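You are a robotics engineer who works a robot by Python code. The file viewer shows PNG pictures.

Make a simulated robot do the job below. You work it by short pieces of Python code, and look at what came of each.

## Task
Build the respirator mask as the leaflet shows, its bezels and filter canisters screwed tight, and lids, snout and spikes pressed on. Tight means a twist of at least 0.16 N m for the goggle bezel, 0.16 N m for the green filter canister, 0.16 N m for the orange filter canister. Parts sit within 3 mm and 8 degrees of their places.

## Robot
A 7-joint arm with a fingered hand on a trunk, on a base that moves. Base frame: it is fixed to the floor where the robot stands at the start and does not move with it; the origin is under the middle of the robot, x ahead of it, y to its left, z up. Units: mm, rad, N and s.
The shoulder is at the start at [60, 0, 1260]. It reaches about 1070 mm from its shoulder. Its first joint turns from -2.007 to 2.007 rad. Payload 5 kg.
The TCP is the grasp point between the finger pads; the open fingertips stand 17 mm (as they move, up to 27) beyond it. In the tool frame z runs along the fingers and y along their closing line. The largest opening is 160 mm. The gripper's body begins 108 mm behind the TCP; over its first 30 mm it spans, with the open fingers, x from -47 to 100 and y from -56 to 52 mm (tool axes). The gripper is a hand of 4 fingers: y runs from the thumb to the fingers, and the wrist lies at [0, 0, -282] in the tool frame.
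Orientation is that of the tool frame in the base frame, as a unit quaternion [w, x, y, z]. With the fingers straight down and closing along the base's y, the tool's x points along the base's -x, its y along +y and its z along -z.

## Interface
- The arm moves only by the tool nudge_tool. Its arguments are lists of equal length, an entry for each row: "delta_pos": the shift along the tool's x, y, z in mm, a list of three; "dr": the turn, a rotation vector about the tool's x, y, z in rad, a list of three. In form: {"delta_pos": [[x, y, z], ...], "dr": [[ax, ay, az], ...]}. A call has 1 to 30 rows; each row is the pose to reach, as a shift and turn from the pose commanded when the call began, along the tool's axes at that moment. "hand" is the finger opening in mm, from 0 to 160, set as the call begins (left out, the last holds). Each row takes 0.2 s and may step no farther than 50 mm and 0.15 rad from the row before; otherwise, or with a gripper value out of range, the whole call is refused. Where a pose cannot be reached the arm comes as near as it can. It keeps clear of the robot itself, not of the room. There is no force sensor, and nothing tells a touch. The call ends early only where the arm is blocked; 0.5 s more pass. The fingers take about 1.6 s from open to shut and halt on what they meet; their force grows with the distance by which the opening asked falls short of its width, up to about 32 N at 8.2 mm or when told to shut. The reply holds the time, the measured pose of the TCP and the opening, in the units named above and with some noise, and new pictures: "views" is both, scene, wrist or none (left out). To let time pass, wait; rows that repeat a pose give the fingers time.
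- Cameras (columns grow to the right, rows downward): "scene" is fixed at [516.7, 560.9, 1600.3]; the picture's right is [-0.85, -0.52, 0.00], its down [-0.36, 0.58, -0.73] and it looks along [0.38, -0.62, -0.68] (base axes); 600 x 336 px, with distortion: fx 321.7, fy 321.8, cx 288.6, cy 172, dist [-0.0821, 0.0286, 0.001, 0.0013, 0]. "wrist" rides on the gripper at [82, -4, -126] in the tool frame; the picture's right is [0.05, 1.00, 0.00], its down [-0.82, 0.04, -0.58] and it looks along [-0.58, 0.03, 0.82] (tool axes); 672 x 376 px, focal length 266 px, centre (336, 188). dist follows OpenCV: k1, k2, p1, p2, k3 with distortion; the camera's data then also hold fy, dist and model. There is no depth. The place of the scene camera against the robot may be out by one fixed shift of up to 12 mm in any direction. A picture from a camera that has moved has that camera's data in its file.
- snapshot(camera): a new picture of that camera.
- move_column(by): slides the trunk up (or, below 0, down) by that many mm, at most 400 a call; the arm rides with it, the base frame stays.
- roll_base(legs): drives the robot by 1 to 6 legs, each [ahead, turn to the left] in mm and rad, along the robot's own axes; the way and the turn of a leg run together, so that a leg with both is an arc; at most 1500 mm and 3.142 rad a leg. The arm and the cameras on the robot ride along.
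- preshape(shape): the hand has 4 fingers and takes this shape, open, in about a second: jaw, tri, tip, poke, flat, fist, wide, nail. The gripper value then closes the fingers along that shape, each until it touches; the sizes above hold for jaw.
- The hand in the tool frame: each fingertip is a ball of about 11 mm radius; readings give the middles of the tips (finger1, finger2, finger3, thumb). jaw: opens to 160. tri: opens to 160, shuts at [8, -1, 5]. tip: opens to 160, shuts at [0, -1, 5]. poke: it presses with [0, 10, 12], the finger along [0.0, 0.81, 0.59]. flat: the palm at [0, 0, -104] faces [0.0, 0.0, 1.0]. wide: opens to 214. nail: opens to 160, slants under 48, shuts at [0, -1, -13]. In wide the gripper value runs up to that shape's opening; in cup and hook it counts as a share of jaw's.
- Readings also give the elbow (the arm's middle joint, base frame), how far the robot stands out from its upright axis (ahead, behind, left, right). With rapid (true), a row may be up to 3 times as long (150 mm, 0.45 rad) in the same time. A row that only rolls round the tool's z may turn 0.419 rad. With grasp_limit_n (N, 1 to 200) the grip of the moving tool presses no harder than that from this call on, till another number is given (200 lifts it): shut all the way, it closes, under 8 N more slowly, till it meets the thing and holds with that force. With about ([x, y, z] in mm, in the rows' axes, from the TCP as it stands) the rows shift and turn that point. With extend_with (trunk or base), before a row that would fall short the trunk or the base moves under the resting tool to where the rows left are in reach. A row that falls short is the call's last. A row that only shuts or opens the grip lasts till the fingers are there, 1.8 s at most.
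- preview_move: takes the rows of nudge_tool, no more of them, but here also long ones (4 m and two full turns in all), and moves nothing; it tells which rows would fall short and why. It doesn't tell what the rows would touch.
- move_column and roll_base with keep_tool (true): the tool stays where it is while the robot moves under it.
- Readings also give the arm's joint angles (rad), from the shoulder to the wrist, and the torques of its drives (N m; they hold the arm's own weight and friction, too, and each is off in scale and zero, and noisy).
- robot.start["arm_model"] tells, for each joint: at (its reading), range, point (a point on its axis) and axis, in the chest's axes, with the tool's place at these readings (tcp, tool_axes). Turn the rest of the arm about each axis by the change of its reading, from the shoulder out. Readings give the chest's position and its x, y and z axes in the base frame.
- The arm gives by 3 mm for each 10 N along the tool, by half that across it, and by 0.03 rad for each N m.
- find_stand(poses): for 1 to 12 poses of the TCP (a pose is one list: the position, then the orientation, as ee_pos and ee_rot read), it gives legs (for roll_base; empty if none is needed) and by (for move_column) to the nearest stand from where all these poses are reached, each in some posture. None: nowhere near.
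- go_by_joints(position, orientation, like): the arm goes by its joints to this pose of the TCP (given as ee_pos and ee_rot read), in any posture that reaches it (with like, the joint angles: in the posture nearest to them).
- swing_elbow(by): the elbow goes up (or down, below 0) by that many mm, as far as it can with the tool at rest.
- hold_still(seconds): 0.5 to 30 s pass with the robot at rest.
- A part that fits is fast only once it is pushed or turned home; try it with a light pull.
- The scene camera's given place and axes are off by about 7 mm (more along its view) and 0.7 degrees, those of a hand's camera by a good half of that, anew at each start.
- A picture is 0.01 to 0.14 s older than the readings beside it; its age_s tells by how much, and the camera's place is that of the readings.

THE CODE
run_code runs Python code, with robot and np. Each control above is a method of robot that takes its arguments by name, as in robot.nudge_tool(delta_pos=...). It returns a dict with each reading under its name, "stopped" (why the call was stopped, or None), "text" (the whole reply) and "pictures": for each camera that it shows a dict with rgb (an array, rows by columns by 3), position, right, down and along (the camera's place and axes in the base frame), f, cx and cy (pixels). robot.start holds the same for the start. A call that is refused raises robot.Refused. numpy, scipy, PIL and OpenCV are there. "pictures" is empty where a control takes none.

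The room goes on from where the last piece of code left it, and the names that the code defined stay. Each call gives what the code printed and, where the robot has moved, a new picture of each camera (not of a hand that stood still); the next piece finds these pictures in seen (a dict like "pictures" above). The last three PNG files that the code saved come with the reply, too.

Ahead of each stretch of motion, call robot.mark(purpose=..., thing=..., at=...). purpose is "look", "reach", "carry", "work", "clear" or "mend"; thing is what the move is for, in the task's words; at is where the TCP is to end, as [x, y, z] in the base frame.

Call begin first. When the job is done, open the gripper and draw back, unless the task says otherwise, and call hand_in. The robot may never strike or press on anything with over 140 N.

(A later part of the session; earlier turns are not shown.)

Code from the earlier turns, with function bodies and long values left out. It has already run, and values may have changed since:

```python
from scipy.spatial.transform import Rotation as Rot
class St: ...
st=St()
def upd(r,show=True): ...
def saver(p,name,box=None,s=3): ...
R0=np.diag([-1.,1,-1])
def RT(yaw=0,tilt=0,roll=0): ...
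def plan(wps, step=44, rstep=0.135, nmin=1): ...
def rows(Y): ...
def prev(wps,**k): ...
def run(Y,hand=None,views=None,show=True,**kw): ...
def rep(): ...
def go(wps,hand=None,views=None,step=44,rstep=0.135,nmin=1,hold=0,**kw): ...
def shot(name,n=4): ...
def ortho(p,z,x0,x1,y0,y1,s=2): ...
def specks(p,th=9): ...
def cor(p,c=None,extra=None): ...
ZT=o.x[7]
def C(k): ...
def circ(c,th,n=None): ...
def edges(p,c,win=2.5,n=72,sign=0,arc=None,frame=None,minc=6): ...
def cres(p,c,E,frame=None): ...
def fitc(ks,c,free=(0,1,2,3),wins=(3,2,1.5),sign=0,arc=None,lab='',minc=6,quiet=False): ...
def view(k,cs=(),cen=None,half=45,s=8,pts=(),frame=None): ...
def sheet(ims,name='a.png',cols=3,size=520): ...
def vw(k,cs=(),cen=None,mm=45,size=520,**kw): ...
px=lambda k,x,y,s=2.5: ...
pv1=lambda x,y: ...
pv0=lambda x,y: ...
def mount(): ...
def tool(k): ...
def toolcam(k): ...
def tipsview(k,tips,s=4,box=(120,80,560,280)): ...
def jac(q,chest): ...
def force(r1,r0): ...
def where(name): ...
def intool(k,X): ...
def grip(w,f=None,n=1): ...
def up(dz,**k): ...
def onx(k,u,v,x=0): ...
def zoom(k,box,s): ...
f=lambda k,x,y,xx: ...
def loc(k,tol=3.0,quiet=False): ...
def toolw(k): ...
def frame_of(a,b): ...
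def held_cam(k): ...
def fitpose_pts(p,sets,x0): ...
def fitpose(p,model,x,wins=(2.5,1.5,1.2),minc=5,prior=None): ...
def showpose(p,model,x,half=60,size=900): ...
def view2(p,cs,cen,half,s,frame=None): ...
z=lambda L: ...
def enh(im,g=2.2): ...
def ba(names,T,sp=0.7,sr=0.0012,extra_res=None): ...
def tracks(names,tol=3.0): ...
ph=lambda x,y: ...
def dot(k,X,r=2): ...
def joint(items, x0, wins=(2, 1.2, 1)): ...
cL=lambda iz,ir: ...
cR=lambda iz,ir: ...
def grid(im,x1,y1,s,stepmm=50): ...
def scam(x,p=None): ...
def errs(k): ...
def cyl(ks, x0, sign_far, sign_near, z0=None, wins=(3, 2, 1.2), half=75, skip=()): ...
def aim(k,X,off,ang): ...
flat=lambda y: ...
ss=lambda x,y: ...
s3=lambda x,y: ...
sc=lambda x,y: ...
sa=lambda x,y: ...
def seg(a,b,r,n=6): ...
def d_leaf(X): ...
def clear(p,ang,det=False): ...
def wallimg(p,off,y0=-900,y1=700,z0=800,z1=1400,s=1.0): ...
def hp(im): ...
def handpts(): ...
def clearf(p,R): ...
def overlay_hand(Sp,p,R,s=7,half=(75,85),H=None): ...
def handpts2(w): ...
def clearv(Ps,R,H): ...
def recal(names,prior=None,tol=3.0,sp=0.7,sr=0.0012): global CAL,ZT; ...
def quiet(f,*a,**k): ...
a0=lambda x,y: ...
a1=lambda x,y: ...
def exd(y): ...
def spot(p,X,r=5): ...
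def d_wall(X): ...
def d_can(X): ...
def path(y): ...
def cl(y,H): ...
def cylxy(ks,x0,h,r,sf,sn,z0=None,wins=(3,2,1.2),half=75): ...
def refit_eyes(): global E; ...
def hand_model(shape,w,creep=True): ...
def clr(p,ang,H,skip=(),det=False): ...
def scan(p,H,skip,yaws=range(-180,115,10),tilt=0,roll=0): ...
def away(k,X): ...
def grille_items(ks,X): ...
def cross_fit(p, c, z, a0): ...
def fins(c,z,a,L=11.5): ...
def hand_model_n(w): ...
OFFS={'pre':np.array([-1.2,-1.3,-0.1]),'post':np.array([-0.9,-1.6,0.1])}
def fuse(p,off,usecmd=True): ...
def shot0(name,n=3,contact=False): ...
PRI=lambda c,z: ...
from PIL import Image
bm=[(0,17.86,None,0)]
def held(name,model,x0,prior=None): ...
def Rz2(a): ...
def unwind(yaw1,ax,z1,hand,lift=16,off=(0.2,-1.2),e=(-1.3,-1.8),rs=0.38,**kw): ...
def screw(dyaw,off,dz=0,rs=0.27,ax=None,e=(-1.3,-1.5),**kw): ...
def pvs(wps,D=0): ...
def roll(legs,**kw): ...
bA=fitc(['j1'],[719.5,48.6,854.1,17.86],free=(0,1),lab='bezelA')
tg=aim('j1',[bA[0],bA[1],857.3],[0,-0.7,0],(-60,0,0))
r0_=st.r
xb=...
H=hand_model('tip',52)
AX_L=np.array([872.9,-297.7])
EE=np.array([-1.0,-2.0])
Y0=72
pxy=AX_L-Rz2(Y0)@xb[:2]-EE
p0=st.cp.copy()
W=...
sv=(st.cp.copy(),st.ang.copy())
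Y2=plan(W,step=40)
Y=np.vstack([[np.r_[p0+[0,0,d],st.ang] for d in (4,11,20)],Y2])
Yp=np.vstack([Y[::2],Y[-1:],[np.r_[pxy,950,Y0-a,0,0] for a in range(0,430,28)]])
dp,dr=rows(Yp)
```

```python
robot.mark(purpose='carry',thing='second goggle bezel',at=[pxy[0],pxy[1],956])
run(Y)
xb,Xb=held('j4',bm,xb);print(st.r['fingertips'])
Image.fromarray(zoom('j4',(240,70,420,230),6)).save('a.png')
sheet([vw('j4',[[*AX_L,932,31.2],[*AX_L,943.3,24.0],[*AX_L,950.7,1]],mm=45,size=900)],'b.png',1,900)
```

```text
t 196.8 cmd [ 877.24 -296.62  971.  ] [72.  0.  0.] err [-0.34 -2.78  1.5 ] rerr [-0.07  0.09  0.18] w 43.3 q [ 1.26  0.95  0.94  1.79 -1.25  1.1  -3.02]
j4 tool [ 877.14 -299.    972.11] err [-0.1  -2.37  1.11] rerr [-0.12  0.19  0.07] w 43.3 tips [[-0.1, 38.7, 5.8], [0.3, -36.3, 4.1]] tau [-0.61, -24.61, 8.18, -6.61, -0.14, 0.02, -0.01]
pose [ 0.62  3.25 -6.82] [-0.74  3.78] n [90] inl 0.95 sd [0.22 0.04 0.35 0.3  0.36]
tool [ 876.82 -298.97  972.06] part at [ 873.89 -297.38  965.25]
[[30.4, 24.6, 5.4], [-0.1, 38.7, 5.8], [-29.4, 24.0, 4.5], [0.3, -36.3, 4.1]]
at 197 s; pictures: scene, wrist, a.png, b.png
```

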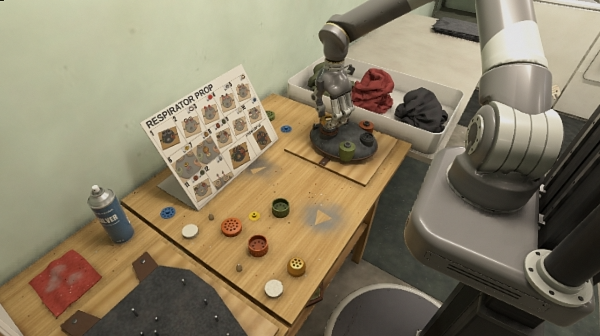

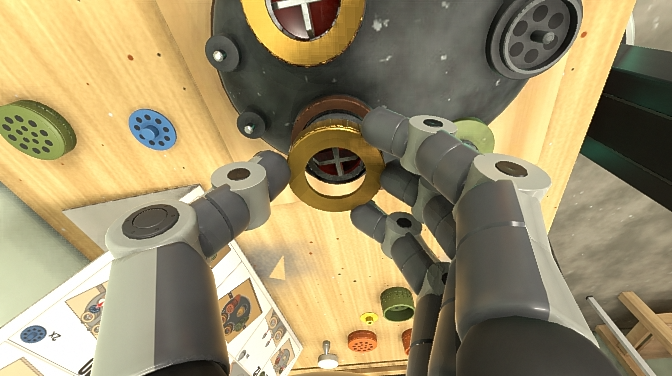

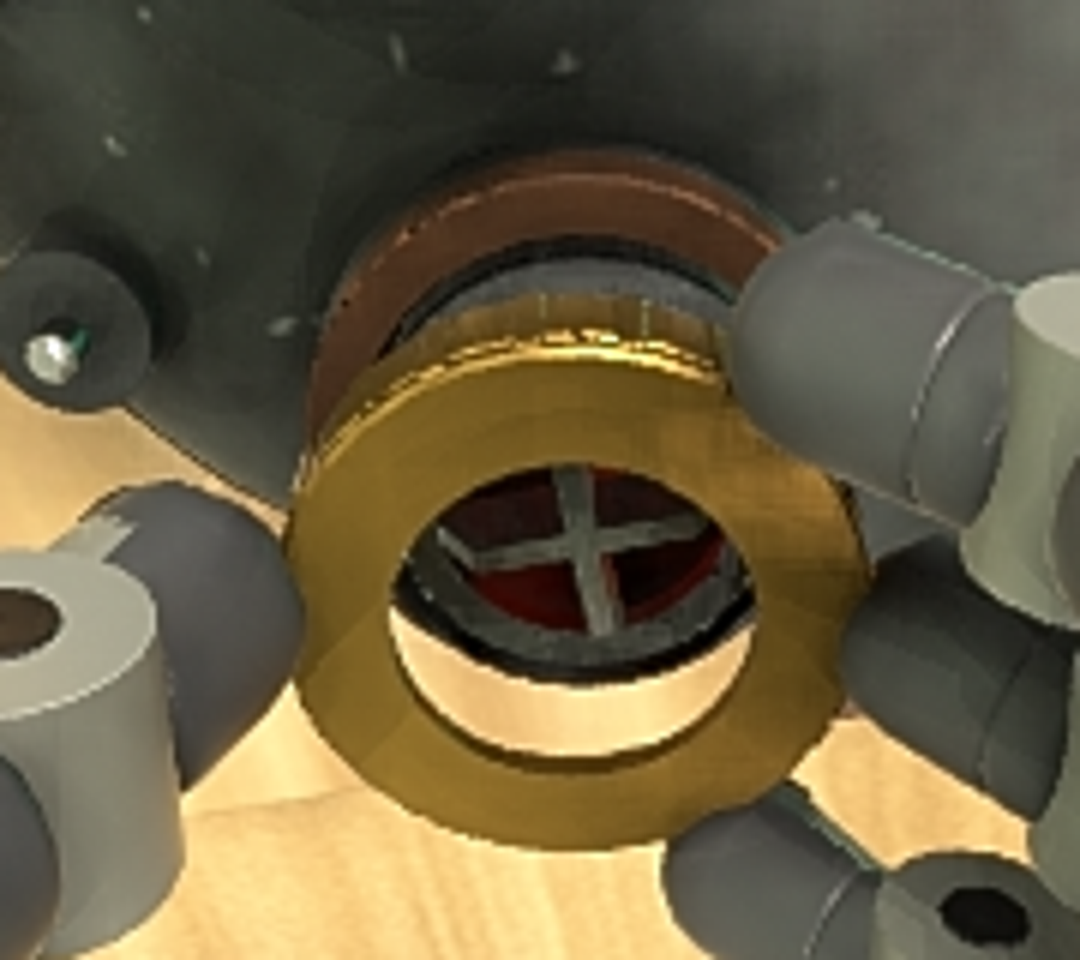

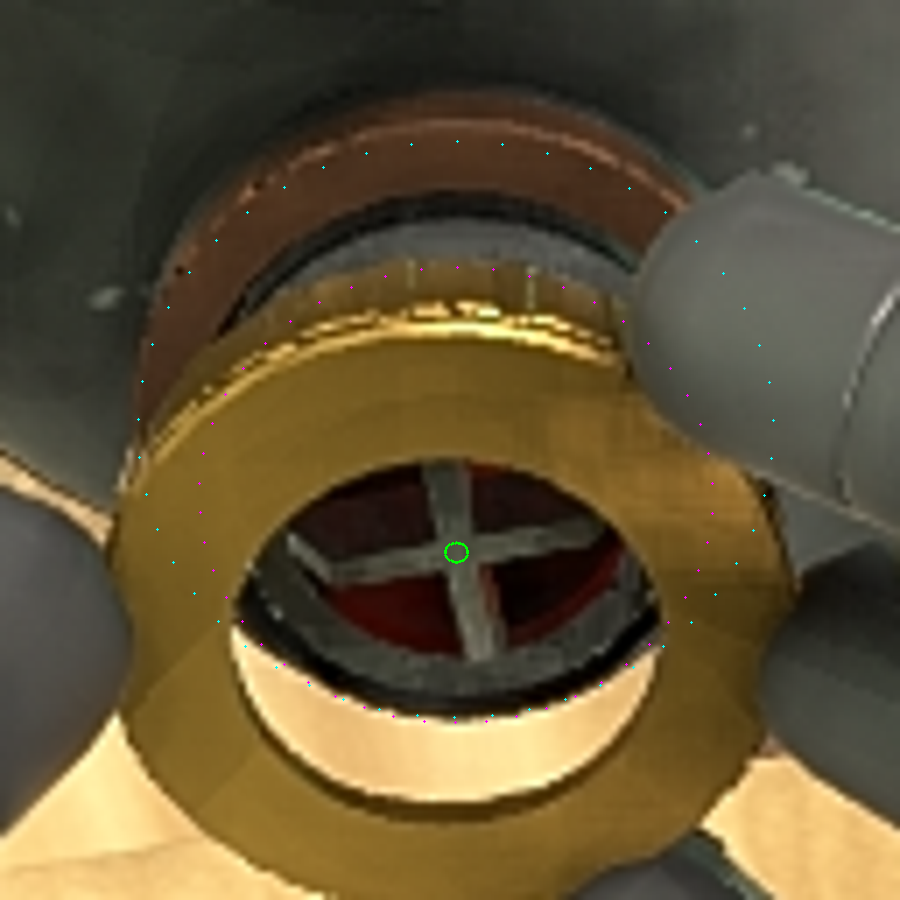

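```python
c=fitc(['j1','j2'],[719.48,48.5,854.1,28.5],free=(3,),arc=[(-60-75,-60+75)],lab='outer far')
c2=fitc(['j1','j2'],[719.48,48.5,ZT+0.3,28.5],free=(3,),arc=[(120-60,120+60)],lab='outer near bottom')
bm2=[(0,17.86,None,0),(0,c[3],[(-70,15)],0),(-13.2,c2[3],[(165,240)],0)]
ims=[]
for k in ('j3','j4'):
    pc=held_cam(k);x=fitpose(pc,bm2,[0,3.4,-4.5,0,0],wins=(1.5,1.2,1.0));ims.append(showpose(pc,bm2,x,half=60,size=700))
sheet(ims,'a.png',2,700)
```

```text
outer far [719.48  48.5  854.1   28.32] n [30, 30] inl 0.9 med 0.14
outer near bottom [719.48  48.5  840.92  28.93] n [22, 20] inl 0.79 med 0.23
pose [-0.27  3.45 -3.82] [-1.38  0.05] n [90, 22, 11] inl 0.93 sd [0.12 0.03 0.2  0.25 0.23]
pose [ 0.15  3.17 -4.62] [-1.18 -0.54] n [74, 22, 18] inl 0.88 sd [0.16 0.04 0.3  0.35 0.25]
at 197 s; pictures: a.png
```

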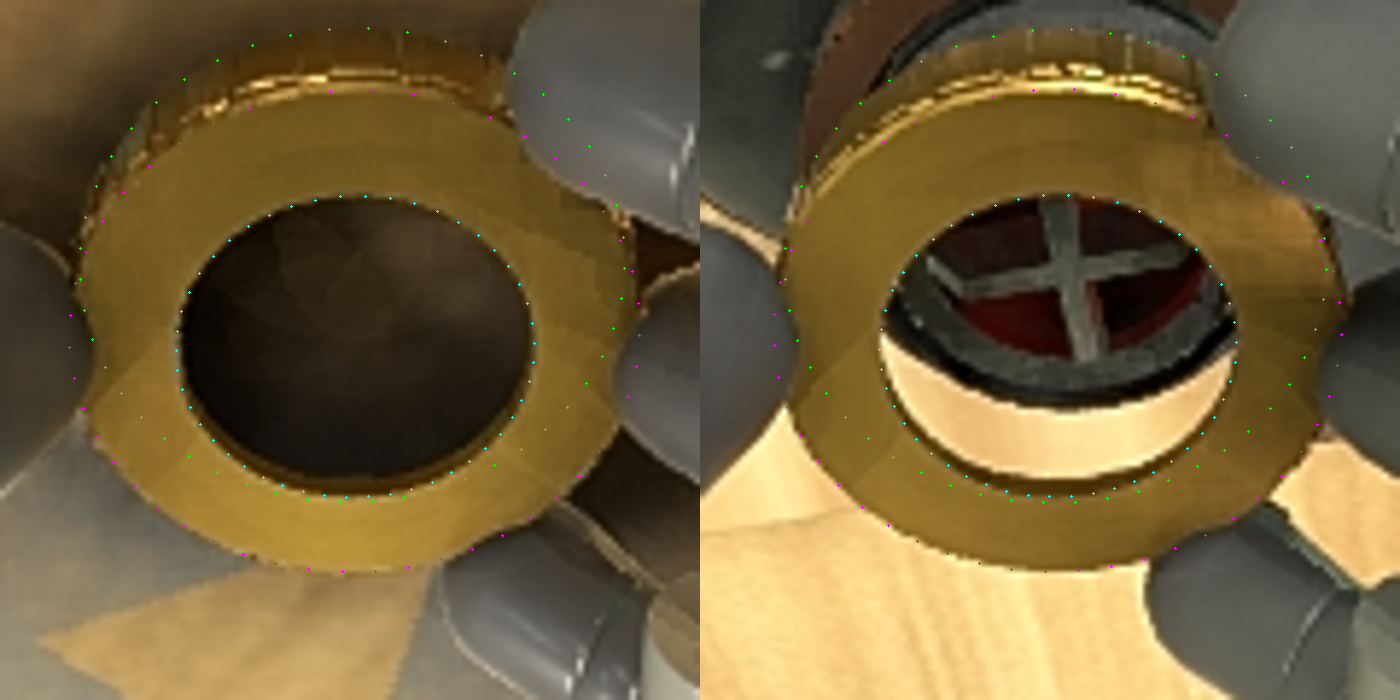

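```python
xb=x.copy();r0_=st.r
p0=st.cp.copy()
go([((p0[0]-0.9,p0[1]+0.1,964),(Y0,0,0)),((p0[0]-0.9,p0[1]+0.1,954.6),(Y0,0,0))],step=4)
print(force(st.r,r0_));xb,Xb=held('j5',bm2,xb);print(st.r['fingertips'])
Image.fromarray(zoom('j5',(240,70,420,230),6)).save('a.png')
Yp=np.array([np.r_[st.cp,Y0-a,0,0] for a in np.arange(1,29)*15.]);dp,dr=rows(Yp);print(robot.preview_move(delta_pos=dp,dr=dr)['text'])
```

```text
t 198.1 cmd [ 876.34 -296.52  954.6 ] [72.  0.  0.] err [-1.14 -2.68  3.  ] rerr [-0.07  0.09  0.02] w 43.2 q [ 1.26  0.98  0.93  1.79 -1.28  1.09 -2.99]
(array([ 1.08, -0.2 ,  0.33]), array([-0.16, -0.74,  0.45,  0.09, -0.11, -0.31, -0.02]))
j5 tool [ 875.91 -298.49  956.35] err [-0.43 -1.96  1.75] rerr [-0.04  0.2  -0.01] w 43.2 tips [[-0.1, 38.7, 5.8], [-0.9, -35.1, 3.8]] tau [-0.77, -25.35, 8.63, -6.52, -0.25, -0.29, -0.03]
pose [-0.28  3.46 -3.71] [-0.44  0.07] n [90, 22, 19] inl 0.92 sd [0.11 0.03 0.19 0.25 0.21]
tool [ 875.92 -298.22  956.11] part at [ 872.53 -297.42  952.41]
[[30.4, 24.6, 5.4], [-0.1, 38.7, 5.8], [-30.1, 24.9, 5.9], [-0.9, -35.1, 3.8]]
would fall short: row 13, 14, 15, 16, 17, 18, 19, 20, 21, 22, 23, 24 (row 13: joint 7 at its end (1 is at the shoulder); short by 1.0 mm and 2.81 rad; another posture of the arm reaches the last pose; with extend_with the robot looks for a place from which the rows are in reach)
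fingertips at the last pose, as now bent (base frame): [[841.0, -281.0, 951.0], [868.0, -261.0, 950.0], [900.0, -268.0, 950.0], [883.0, -333.0, 952.0]]
at 198 s; pictures: scene, wrist, a.png
```

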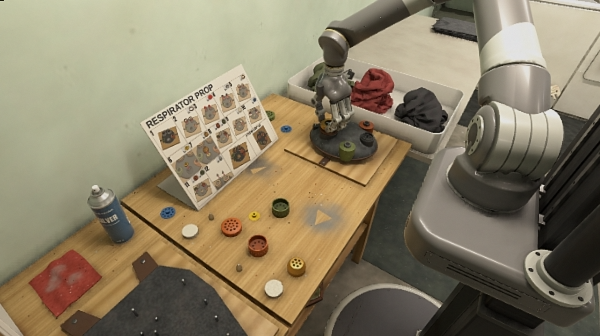

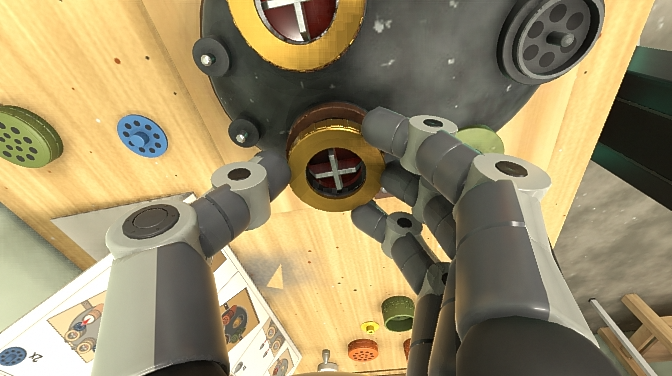

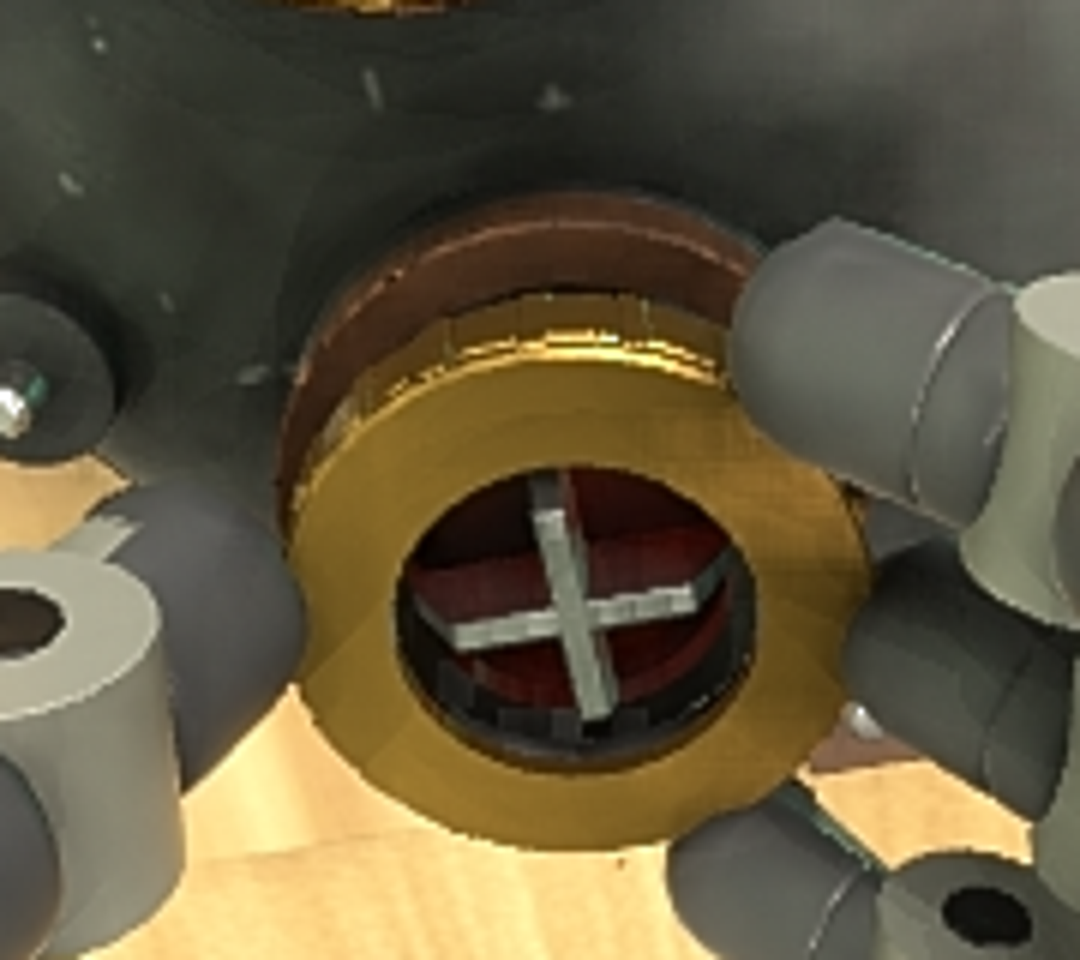

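```python
a_=np.radians(np.arange(1,29)*15.)
print(robot.preview_move(delta_pos=[[0,0,0]]*28,dr=[[0,0,float(a)] for a in a_])['text'])
robot.mark(purpose='work',thing='second goggle bezel',at=[873,-298,950])
AX_L=np.array([872.7,-297.5]);EE=(-0.5,-1.9)
screw(150,[-0.2,3.3],1.9,ax=AX_L,e=EE)
print(force(st.r,r0_));xb,Xb=held('j6',bm2,xb);print(st.r['fingertips'])
Image.fromarray(zoom('j6',(240,70,420,230),6)).save('a.png')
```

```text
Traceback (most recent call last):
  File "code118", line 2, in <module>
    print(robot.preview_move(delta_pos=[[0,0,0]]*28,dr=[[0,0,float(a)] for a in a_])['text'])
          ~~~~~~~~~~~~~~~~~~^^^^^^^^^^^^^^^^^^^^^^^^^^^^^^^^^^^^^^^^^^^^^^^^^^^^^^^^
Refused: 7.0685834705770345 is not a number from -6.98132 to 6.98132
at 198 s; pictures: none, as the robot has not moved
```

```python
a_=np.radians(np.arange(1,27)*15.3)
print(robot.preview_move(delta_pos=[[0,0,0]]*26,dr=[[0,0,float(a)] for a in a_])['text'])
robot.mark(purpose='work',thing='second goggle bezel',at=[873,-298,950])
AX_L=np.array([872.7,-297.5]);EE=(-0.5,-1.9)
screw(150,[-0.2,3.3],1.9,ax=AX_L,e=EE)
print(force(st.r,r0_));xb,Xb=held('j6',bm2,xb);print(st.r['fingertips'])
Image.fromarray(zoom('j6',(240,70,420,230),6)).save('a.png')
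```

```text
every row is in reach
fingertips at the last pose, as now bent (base frame): [[837.0, -295.0, 951.0], [854.0, -267.0, 950.0], [886.0, -261.0, 950.0], [895.0, -328.0, 952.0]]
t 200.6 cmd [ 870.01 -296.48  952.7 ] [-78.   0.   0.] err [-1.41 -2.02  1.8 ] rerr [ 0.    0.   -0.55] w 43.0 q [ 1.07  0.81  0.64  1.81 -0.92  0.88 -0.5 ]
(array([-0.71, -2.01, -3.52]), array([ 0.39,  0.39, -4.16, -0.45,  0.04, -0.07,  0.06]))
j6 tool [ 868.67 -298.28  954.  ] err [-1.34 -1.8   1.3 ] rerr [ 0.09 -0.01 -0.21] w 43.0 tips [[-0.1, 38.7, 5.8], [-0.9, -35.1, 3.8]] tau [-0.22, -24.22, 4.02, -7.06, -0.1, -0.05, 0.05]
pose [-0.02  3.49 -3.44] [-0.51 -0.51] n [90, 22, 18] inl 0.97 sd [0.1  0.03 0.18 0.26 0.21]
tool [ 868.97 -298.71  954.8 ] part at [ 872.39 -297.99  951.36]
[[30.4, 24.6, 5.4], [-0.1, 38.7, 5.8], [-30.1, 24.9, 5.9], [-0.9, -35.1, 3.8]]
at 201 s; pictures: scene, wrist, a.png
```

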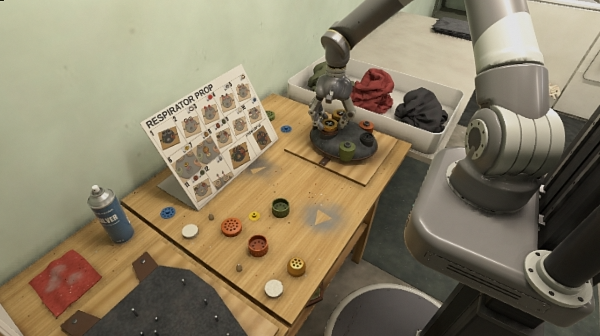

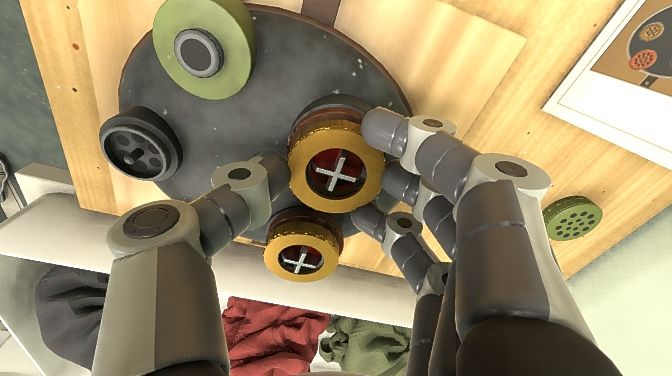

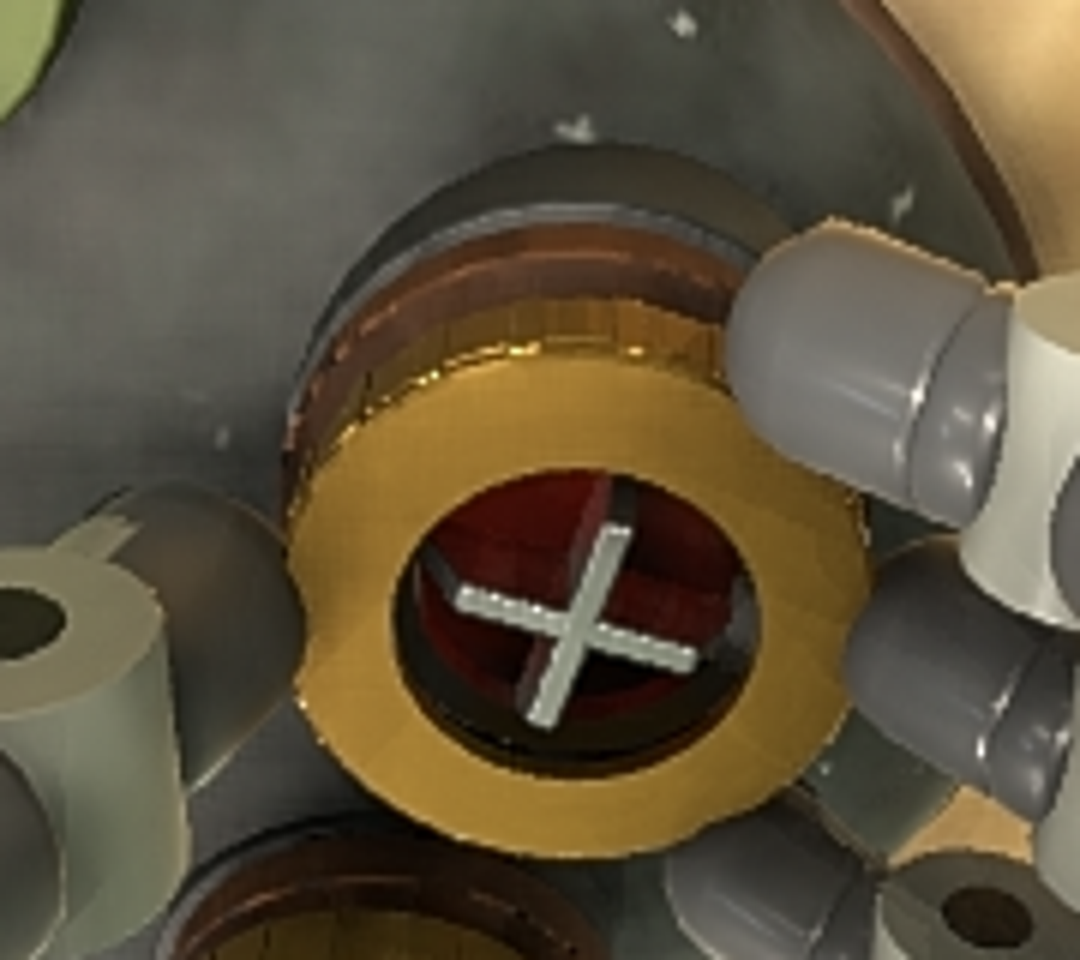

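```python
screw(248,[-0.1,3.4],1.3,ax=AX_L,e=(-1.0,-1.8),rs=0.3)
xb,Xb=held('j7',bm2,xb);print(st.r['fingertips'])
assert abs(st.r['joint torques'][6])<0.2 and not st.r['stopped']
unwind(72,AX_L,950.8,69,lift=15,off=(-0.2,2.0),e=(-0.5,-1.9))
r0_=st.r
xb,Xb=held('j8',bm2,[-0.2,2,-2,0,0],prior=lambda y:y[3:]/0.003)
Image.fromarray(zoom('j8',(240,70,420,230),6)).save('a.png')
```

```text
t 204.1 cmd [ 875.68 -298.46  951.4 ] [-326.    0.    0.] err [-1.08 -1.64  2.5 ] rerr [ 0.3   0.21 -0.39] w 42.9 q [ 0.19  0.78 -0.5   1.78  0.32  0.83  2.92]
j7 tool [ 874.54 -300.56  953.18] err [-1.15 -2.1   1.78] rerr [ 0.2   0.28 -0.44] w 42.9 tips [[-0.1, 38.7, 5.8], [-0.9, -35.1, 3.8]] tau [-0.54, -25.18, -5.6, -8.94, 0.11, -0.45, 0.06]
pose [-0.07  3.87 -2.91] [-0.43  0.01] n [90, 22, 19] inl 0.97 sd [0.11 0.03 0.19 0.25 0.2 ]
tool [ 874.9  -300.61  953.06] part at [ 872.68 -297.42  950.16]
[[30.4, 24.6, 5.4], [-0.1, 38.7, 5.8], [-30.1, 24.9, 5.9], [-0.9, -35.1, 3.8]]
25
t 210.4 cmd [ 875.16 -296.03  950.8 ] [72.  0.  0.] err [-0.36 -1.37  1.6 ] rerr [0.03 0.16 0.02] w 68.8 q [ 1.23  0.95  0.89  1.8  -1.23  1.04 -2.99]
j8 tool [ 874.8  -297.81  952.06] err [-0.37 -1.79  1.26] rerr [-0.05  0.15 -0.01] w 68.8 tips [[0.5, 45.1, 5.9], [-0.5, -47.2, 4.7]] tau [-0.39, -25.32, 8.03, -6.33, -0.08, -0.02, 0.03]
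pose [-0.14  2.54 -1.33] [-0.02 -0.01] n [90, 22, 19] inl 0.96 sd [0.08 0.03 0.13 0.06 0.05]
tool [ 875.   -298.06  951.46] part at [ 872.54 -297.41  950.13]
at 210 s; pictures: scene, wrist, a.png
```

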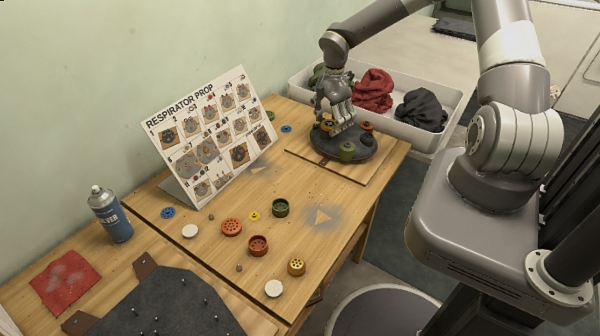

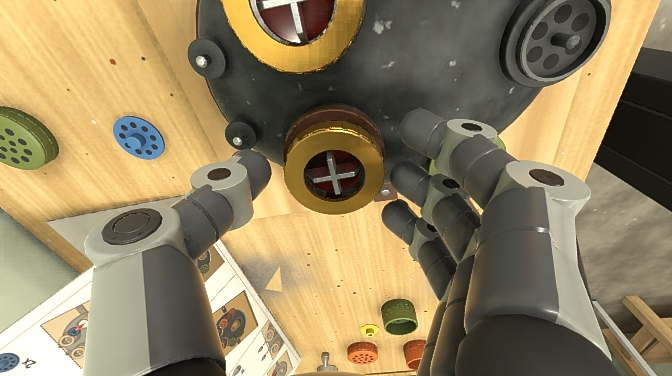

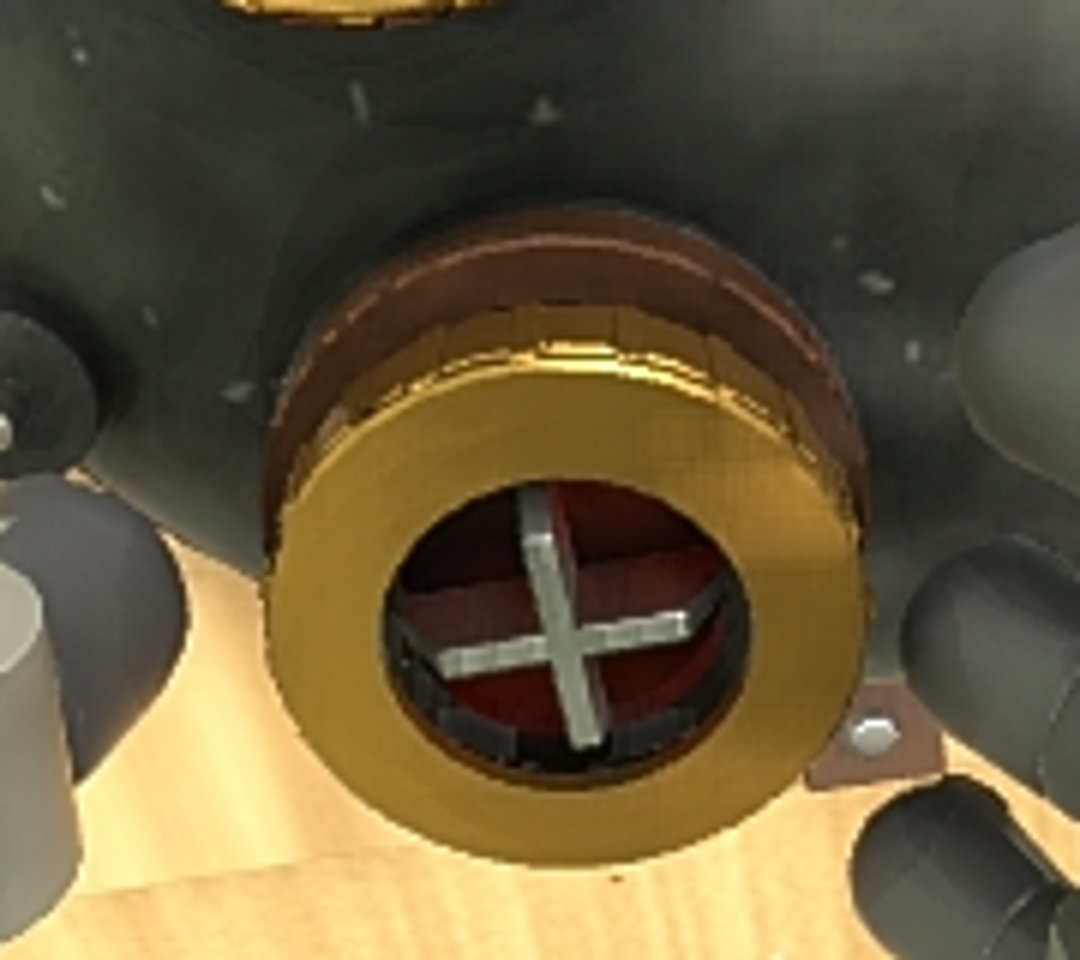

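```python
AX_L=np.array([872.55,-297.5])
grip(14,11,n=3)
screw(398,[-0.1,3.4],2.0,ax=AX_L,e=(-0.9,-1.8),rs=0.3)
xb,Xb=held('j9',bm2,xb,prior=lambda y:y[3:]/0.003);print(st.r['fingertips'])
assert abs(st.r['joint torques'][6])<0.2 and not st.r['stopped']
unwind(72,AX_L,948.9,69,lift=16,off=(-0.2,2.0),e=(-0.4,-1.9))
r0_=st.r
xb,Xb=held('j10',bm2,[-0.2,2,-2,0,0],prior=lambda y:y[3:]/0.003)
Image.fromarray(zoom('j10',(240,70,420,230),6)).save('a.png')
```

```text
grip t 211.7 w 43.3 tips [[-0.1, 39.9, 7.2], [0.2, -35.9, 3.9]]
t 217.1 cmd [ 875.43 -298.46  948.8 ] [-326.    0.    0.] err [-0.93 -3.04  1.6 ] rerr [-0.11 -0.03 -0.39] w 43.6 q [ 0.15  0.81 -0.56  1.79  0.39  0.84  2.87]
j9 tool [ 874.99 -301.39  949.65] err [-0.45 -2.93  0.85] rerr [-0.12 -0.03 -0.29] w 43.6 tips [[-0.4, 40.6, 6.1], [-0.1, -33.7, 3.6]] tau [-1.22, -27.08, -5.7, -9.19, 0.24, -0.16, 0.03]
pose [ 0.09  4.53 -1.6 ] [-0. -0.] n [90, 22, 12] inl 0.97 sd [0.09 0.03 0.13 0.05 0.05]
tool [ 875.06 -301.27  949.61] part at [ 872.63 -297.46  948.  ]
[[30.1, 25.4, 5.0], [-0.4, 40.6, 6.1], [-30.3, 26.7, 4.7], [-0.1, -33.7, 3.6]]
25
t 223.4 cmd [ 874.91 -296.03  948.9 ] [72.  0.  0.] err [-0.81 -1.07  1.6 ] rerr [0.   0.   0.02] w 68.3 q [ 1.23  0.96  0.89  1.8  -1.24  1.03 -2.99]
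j10 tool [ 874.88 -297.6   950.37] err [-0.03 -1.57  1.47] rerr [-0.1  -0.04  0.04] w 68.3 tips [[-0.2, 45.2, 6.8], [-0.5, -47.0, 4.3]] tau [-0.35, -25.22, 7.84, -6.41, -0.1, -0.03, 0.02]
pose [-0.7   2.26 -2.27] [-0.01 -0.  ] n [90, 22, 19] inl 0.96 sd [0.08 0.03 0.13 0.05 0.05]
tool [ 874.94 -297.37  950.38] part at [ 872.58 -297.34  948.11]
at 223 s; pictures: scene, wrist, a.png
```

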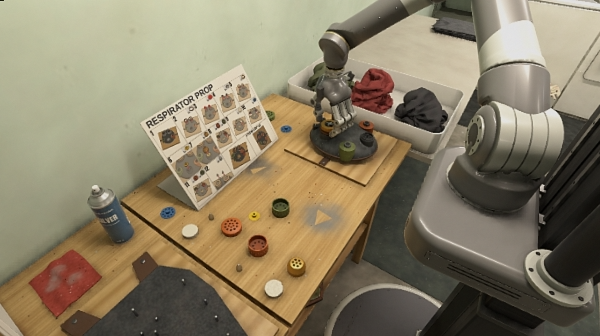

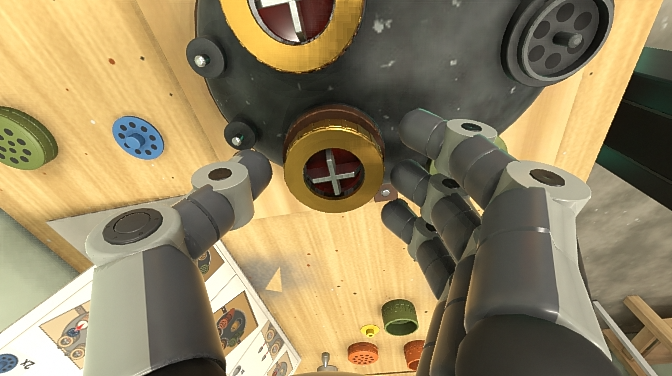

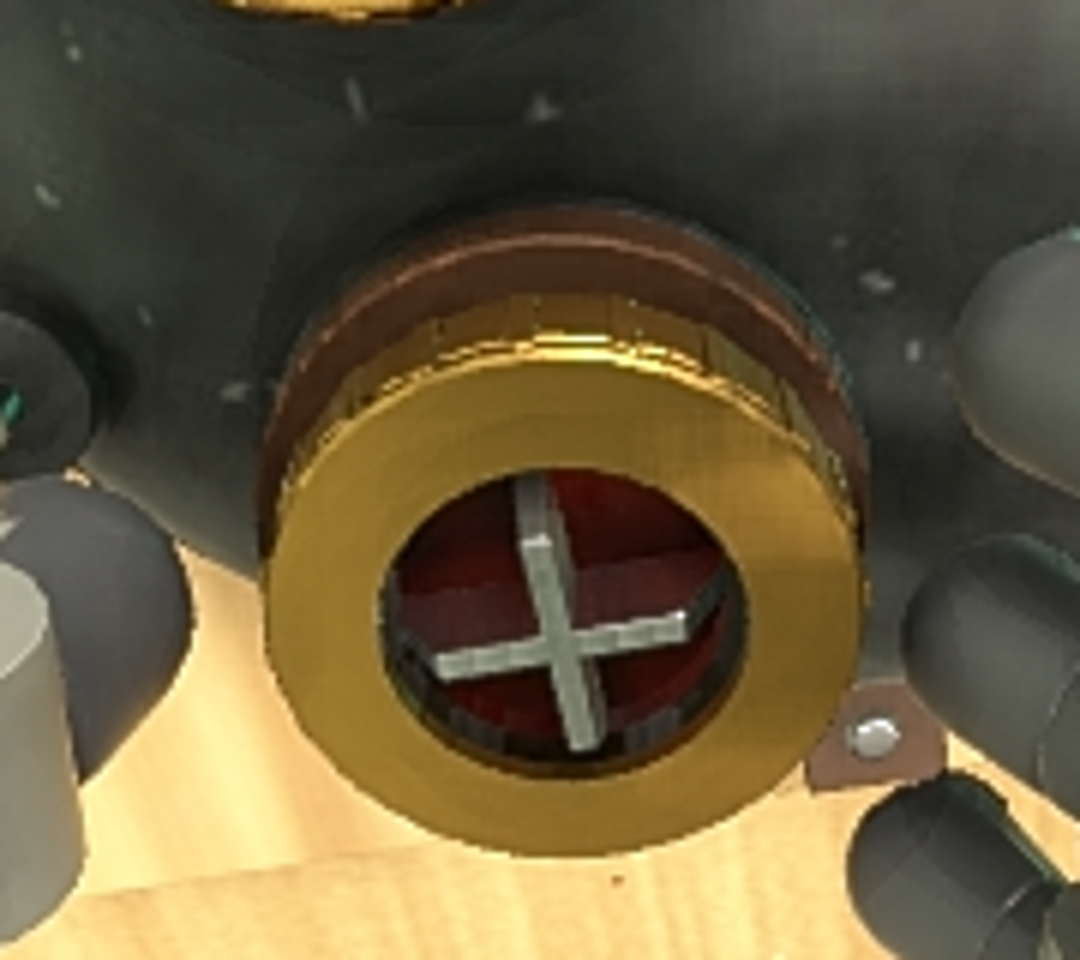

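```python
def tighten(off,ax,e,step=25,maxn=6,thr=0.3,dz=0.1):
    for i in range(maxn):
        t7=st.r['joint torques'][6]
        print('yaw',round(st.ang[0]),'tau7',t7,'lag',round(float(np.degrees(Rot.from_matrix(st.R@st.cR.T).as_rotvec()[2])),2))
        if t7>thr or st.r['stopped']: return True
        screw(step,off,dz,ax=ax,e=e,show=False)
    t7=st.r['joint torques'][6];print('yaw',round(st.ang[0]),'tau7',t7);return t7>thr
grip(14,11,n=3)
screw(240,[-0.1,3.4],1.2,ax=AX_L,e=(-0.9,-1.8),rs=0.3)
tighten([-0.1,3.6],AX_L,(-0.9,-1.8),step=28,maxn=5)
xb,Xb=held('j11',bm2,xb,prior=lambda y:y[3:]/0.003);print(st.r['fingertips'])
Image.fromarray(zoom('j11',(240,70,420,230),6)).save('a.png')
```

```text
grip t 224.9 w 43.3 tips [[0.3, 40.0, 6.1], [-1.1, -35.6, 4.0]]
t 228.4 cmd [ 872.65 -292.4   947.7 ] [-168.    0.    0.] err [-1.05 -2.1  -0.1 ] rerr [-0.01  0.11 -0.18] w 42.9 q [ 0.75  0.73  0.22  1.81 -0.44  0.74  0.8 ]
yaw -168 tau7 0.02 lag -0.18
yaw -196 tau7 0.1 lag -0.33
yaw -224 tau7 0.29 lag -0.05
yaw -252 tau7 0.02 lag -0.18
yaw -280 tau7 0.3 lag 0.18
yaw -308 tau7 0.38
j11 tool [ 874.67 -301.03  947.9 ] err [-1.68 -3.19  0.7 ] rerr [-0.1   0.45  0.33] w 41.2 tips [[0.3, 41.3, 6.1], [-0.5, -35.2, 4.0]] tau [-3.12, -26.76, -1.78, -9.66, 1.27, 0.36, 0.38]
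pose [-3.94  2.58  2.73] [ 0.01 -0.  ] n [37, 11, 18] inl 0.54 sd [0.14 0.09 0.27 0.05 0.05]
tool [ 874.53 -301.31  948.21] part at [ 870.1  -302.87  950.98]
[[29.4, 22.7, 6.3], [0.3, 41.3, 6.1], [-30.5, 26.0, 7.7], [-0.5, -35.2, 4.0]]
at 232 s; pictures: scene, wrist, a.png
```

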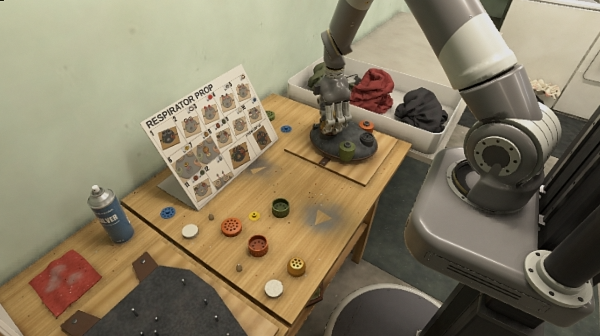

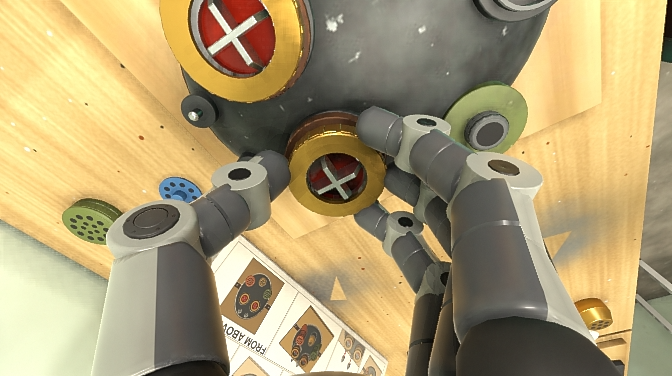

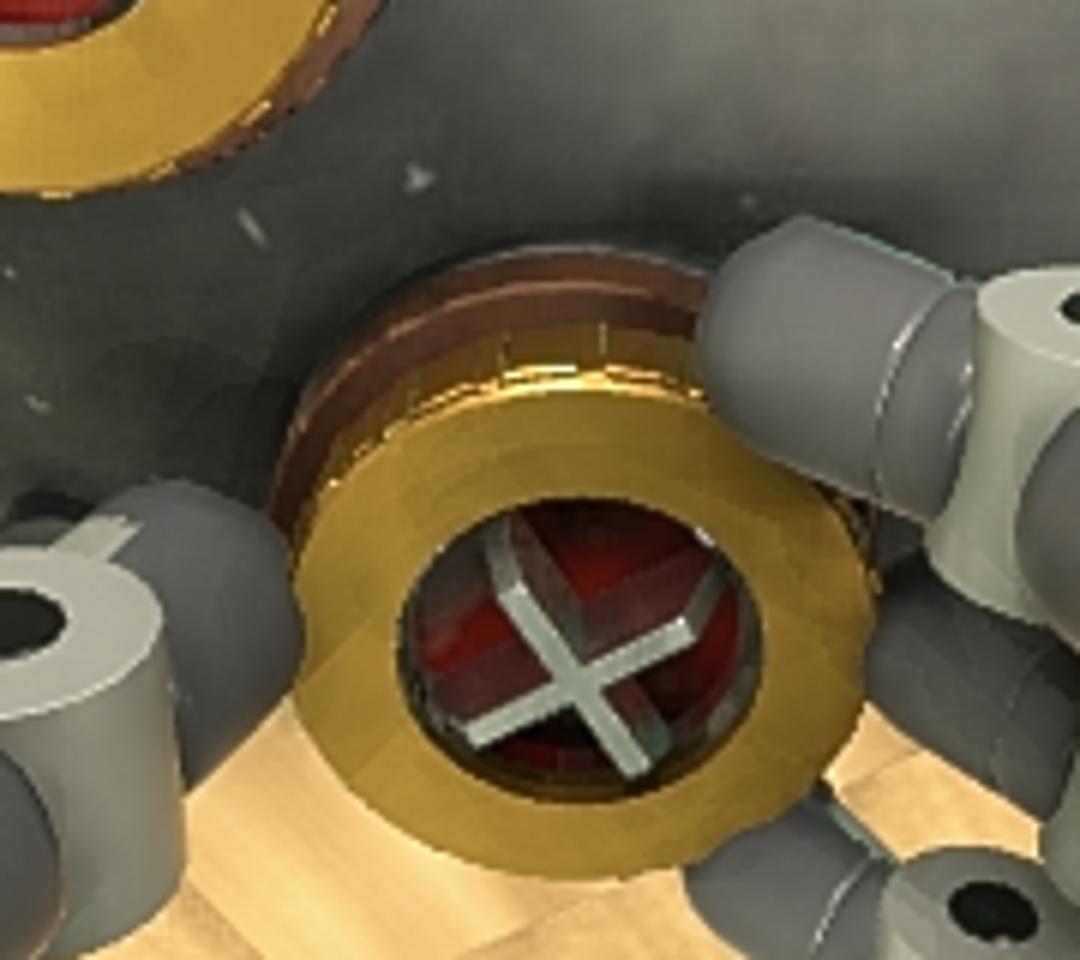

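```python
pc=held_cam('j11');x=fitpose(pc,bm2,[1.5,4,-1.8,0,0],prior=lambda y:y[3:]/0.003);tp,tR=toolw('j11');print(tp+tR@R0@x[:3])
robot.mark(purpose='clear',thing='second goggle bezel',at=[876,-298,985])
p0=st.cp.copy();y0=st.ang[0]
run([np.r_[p0,y0,0,0]]*2+[np.r_[p0+[0,0,6],y0,0,0],np.r_[p0+[0,0,20],y0+3,0,0]],hand=70,grasp_limit_n=200)
xb,Xb=held('j12',bm2,[1,4,-21.5,0,0],prior=lambda y:y[3:]/0.003)
ks=['i5','i6','i7','i12','i14','j4','j5','j6','j8']
sheet([vw(k,[[743,-331.4,925,19]],mm=32) for k in ks],'a.png',3,480)
```

```text
pose [ 1.98  3.99 -1.91] [-0.02 -0.03] n [90, 22, 18] inl 0.96 sd [0.09 0.03 0.14 0.06 0.07]
[ 872.55 -297.32  946.31]
t 234.3 cmd [ 876.35 -297.84  967.2 ] [-305.    0.    0.] err [-1.35 -4.06 -1.1 ] rerr [-0.26  0.25  0.03] w 69.4 q [ 0.29  0.72 -0.37  1.78  0.15  0.82  2.68]
j12 tool [ 876.13 -300.61  966.89] err [-0.22 -2.78 -0.31] rerr [-0.19  0.36  0.04] w 69.4 tips [[-0.2, 46.1, 6.6], [-0.1, -47.5, 4.9]] tau [-0.13, -25.86, -4.19, -8.64, -0.14, 0.13, -0.04]
pose [  0.09   4.93 -21.65] [-0.01 -0.01] n [87, 22, 15] inl 0.97 sd [0.11 0.04 0.18 0.05 0.05]
tool [ 876.74 -300.27  967.92] part at [ 872.67 -297.42  946.28]
at 234 s; pictures: scene, wrist, a.png
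```

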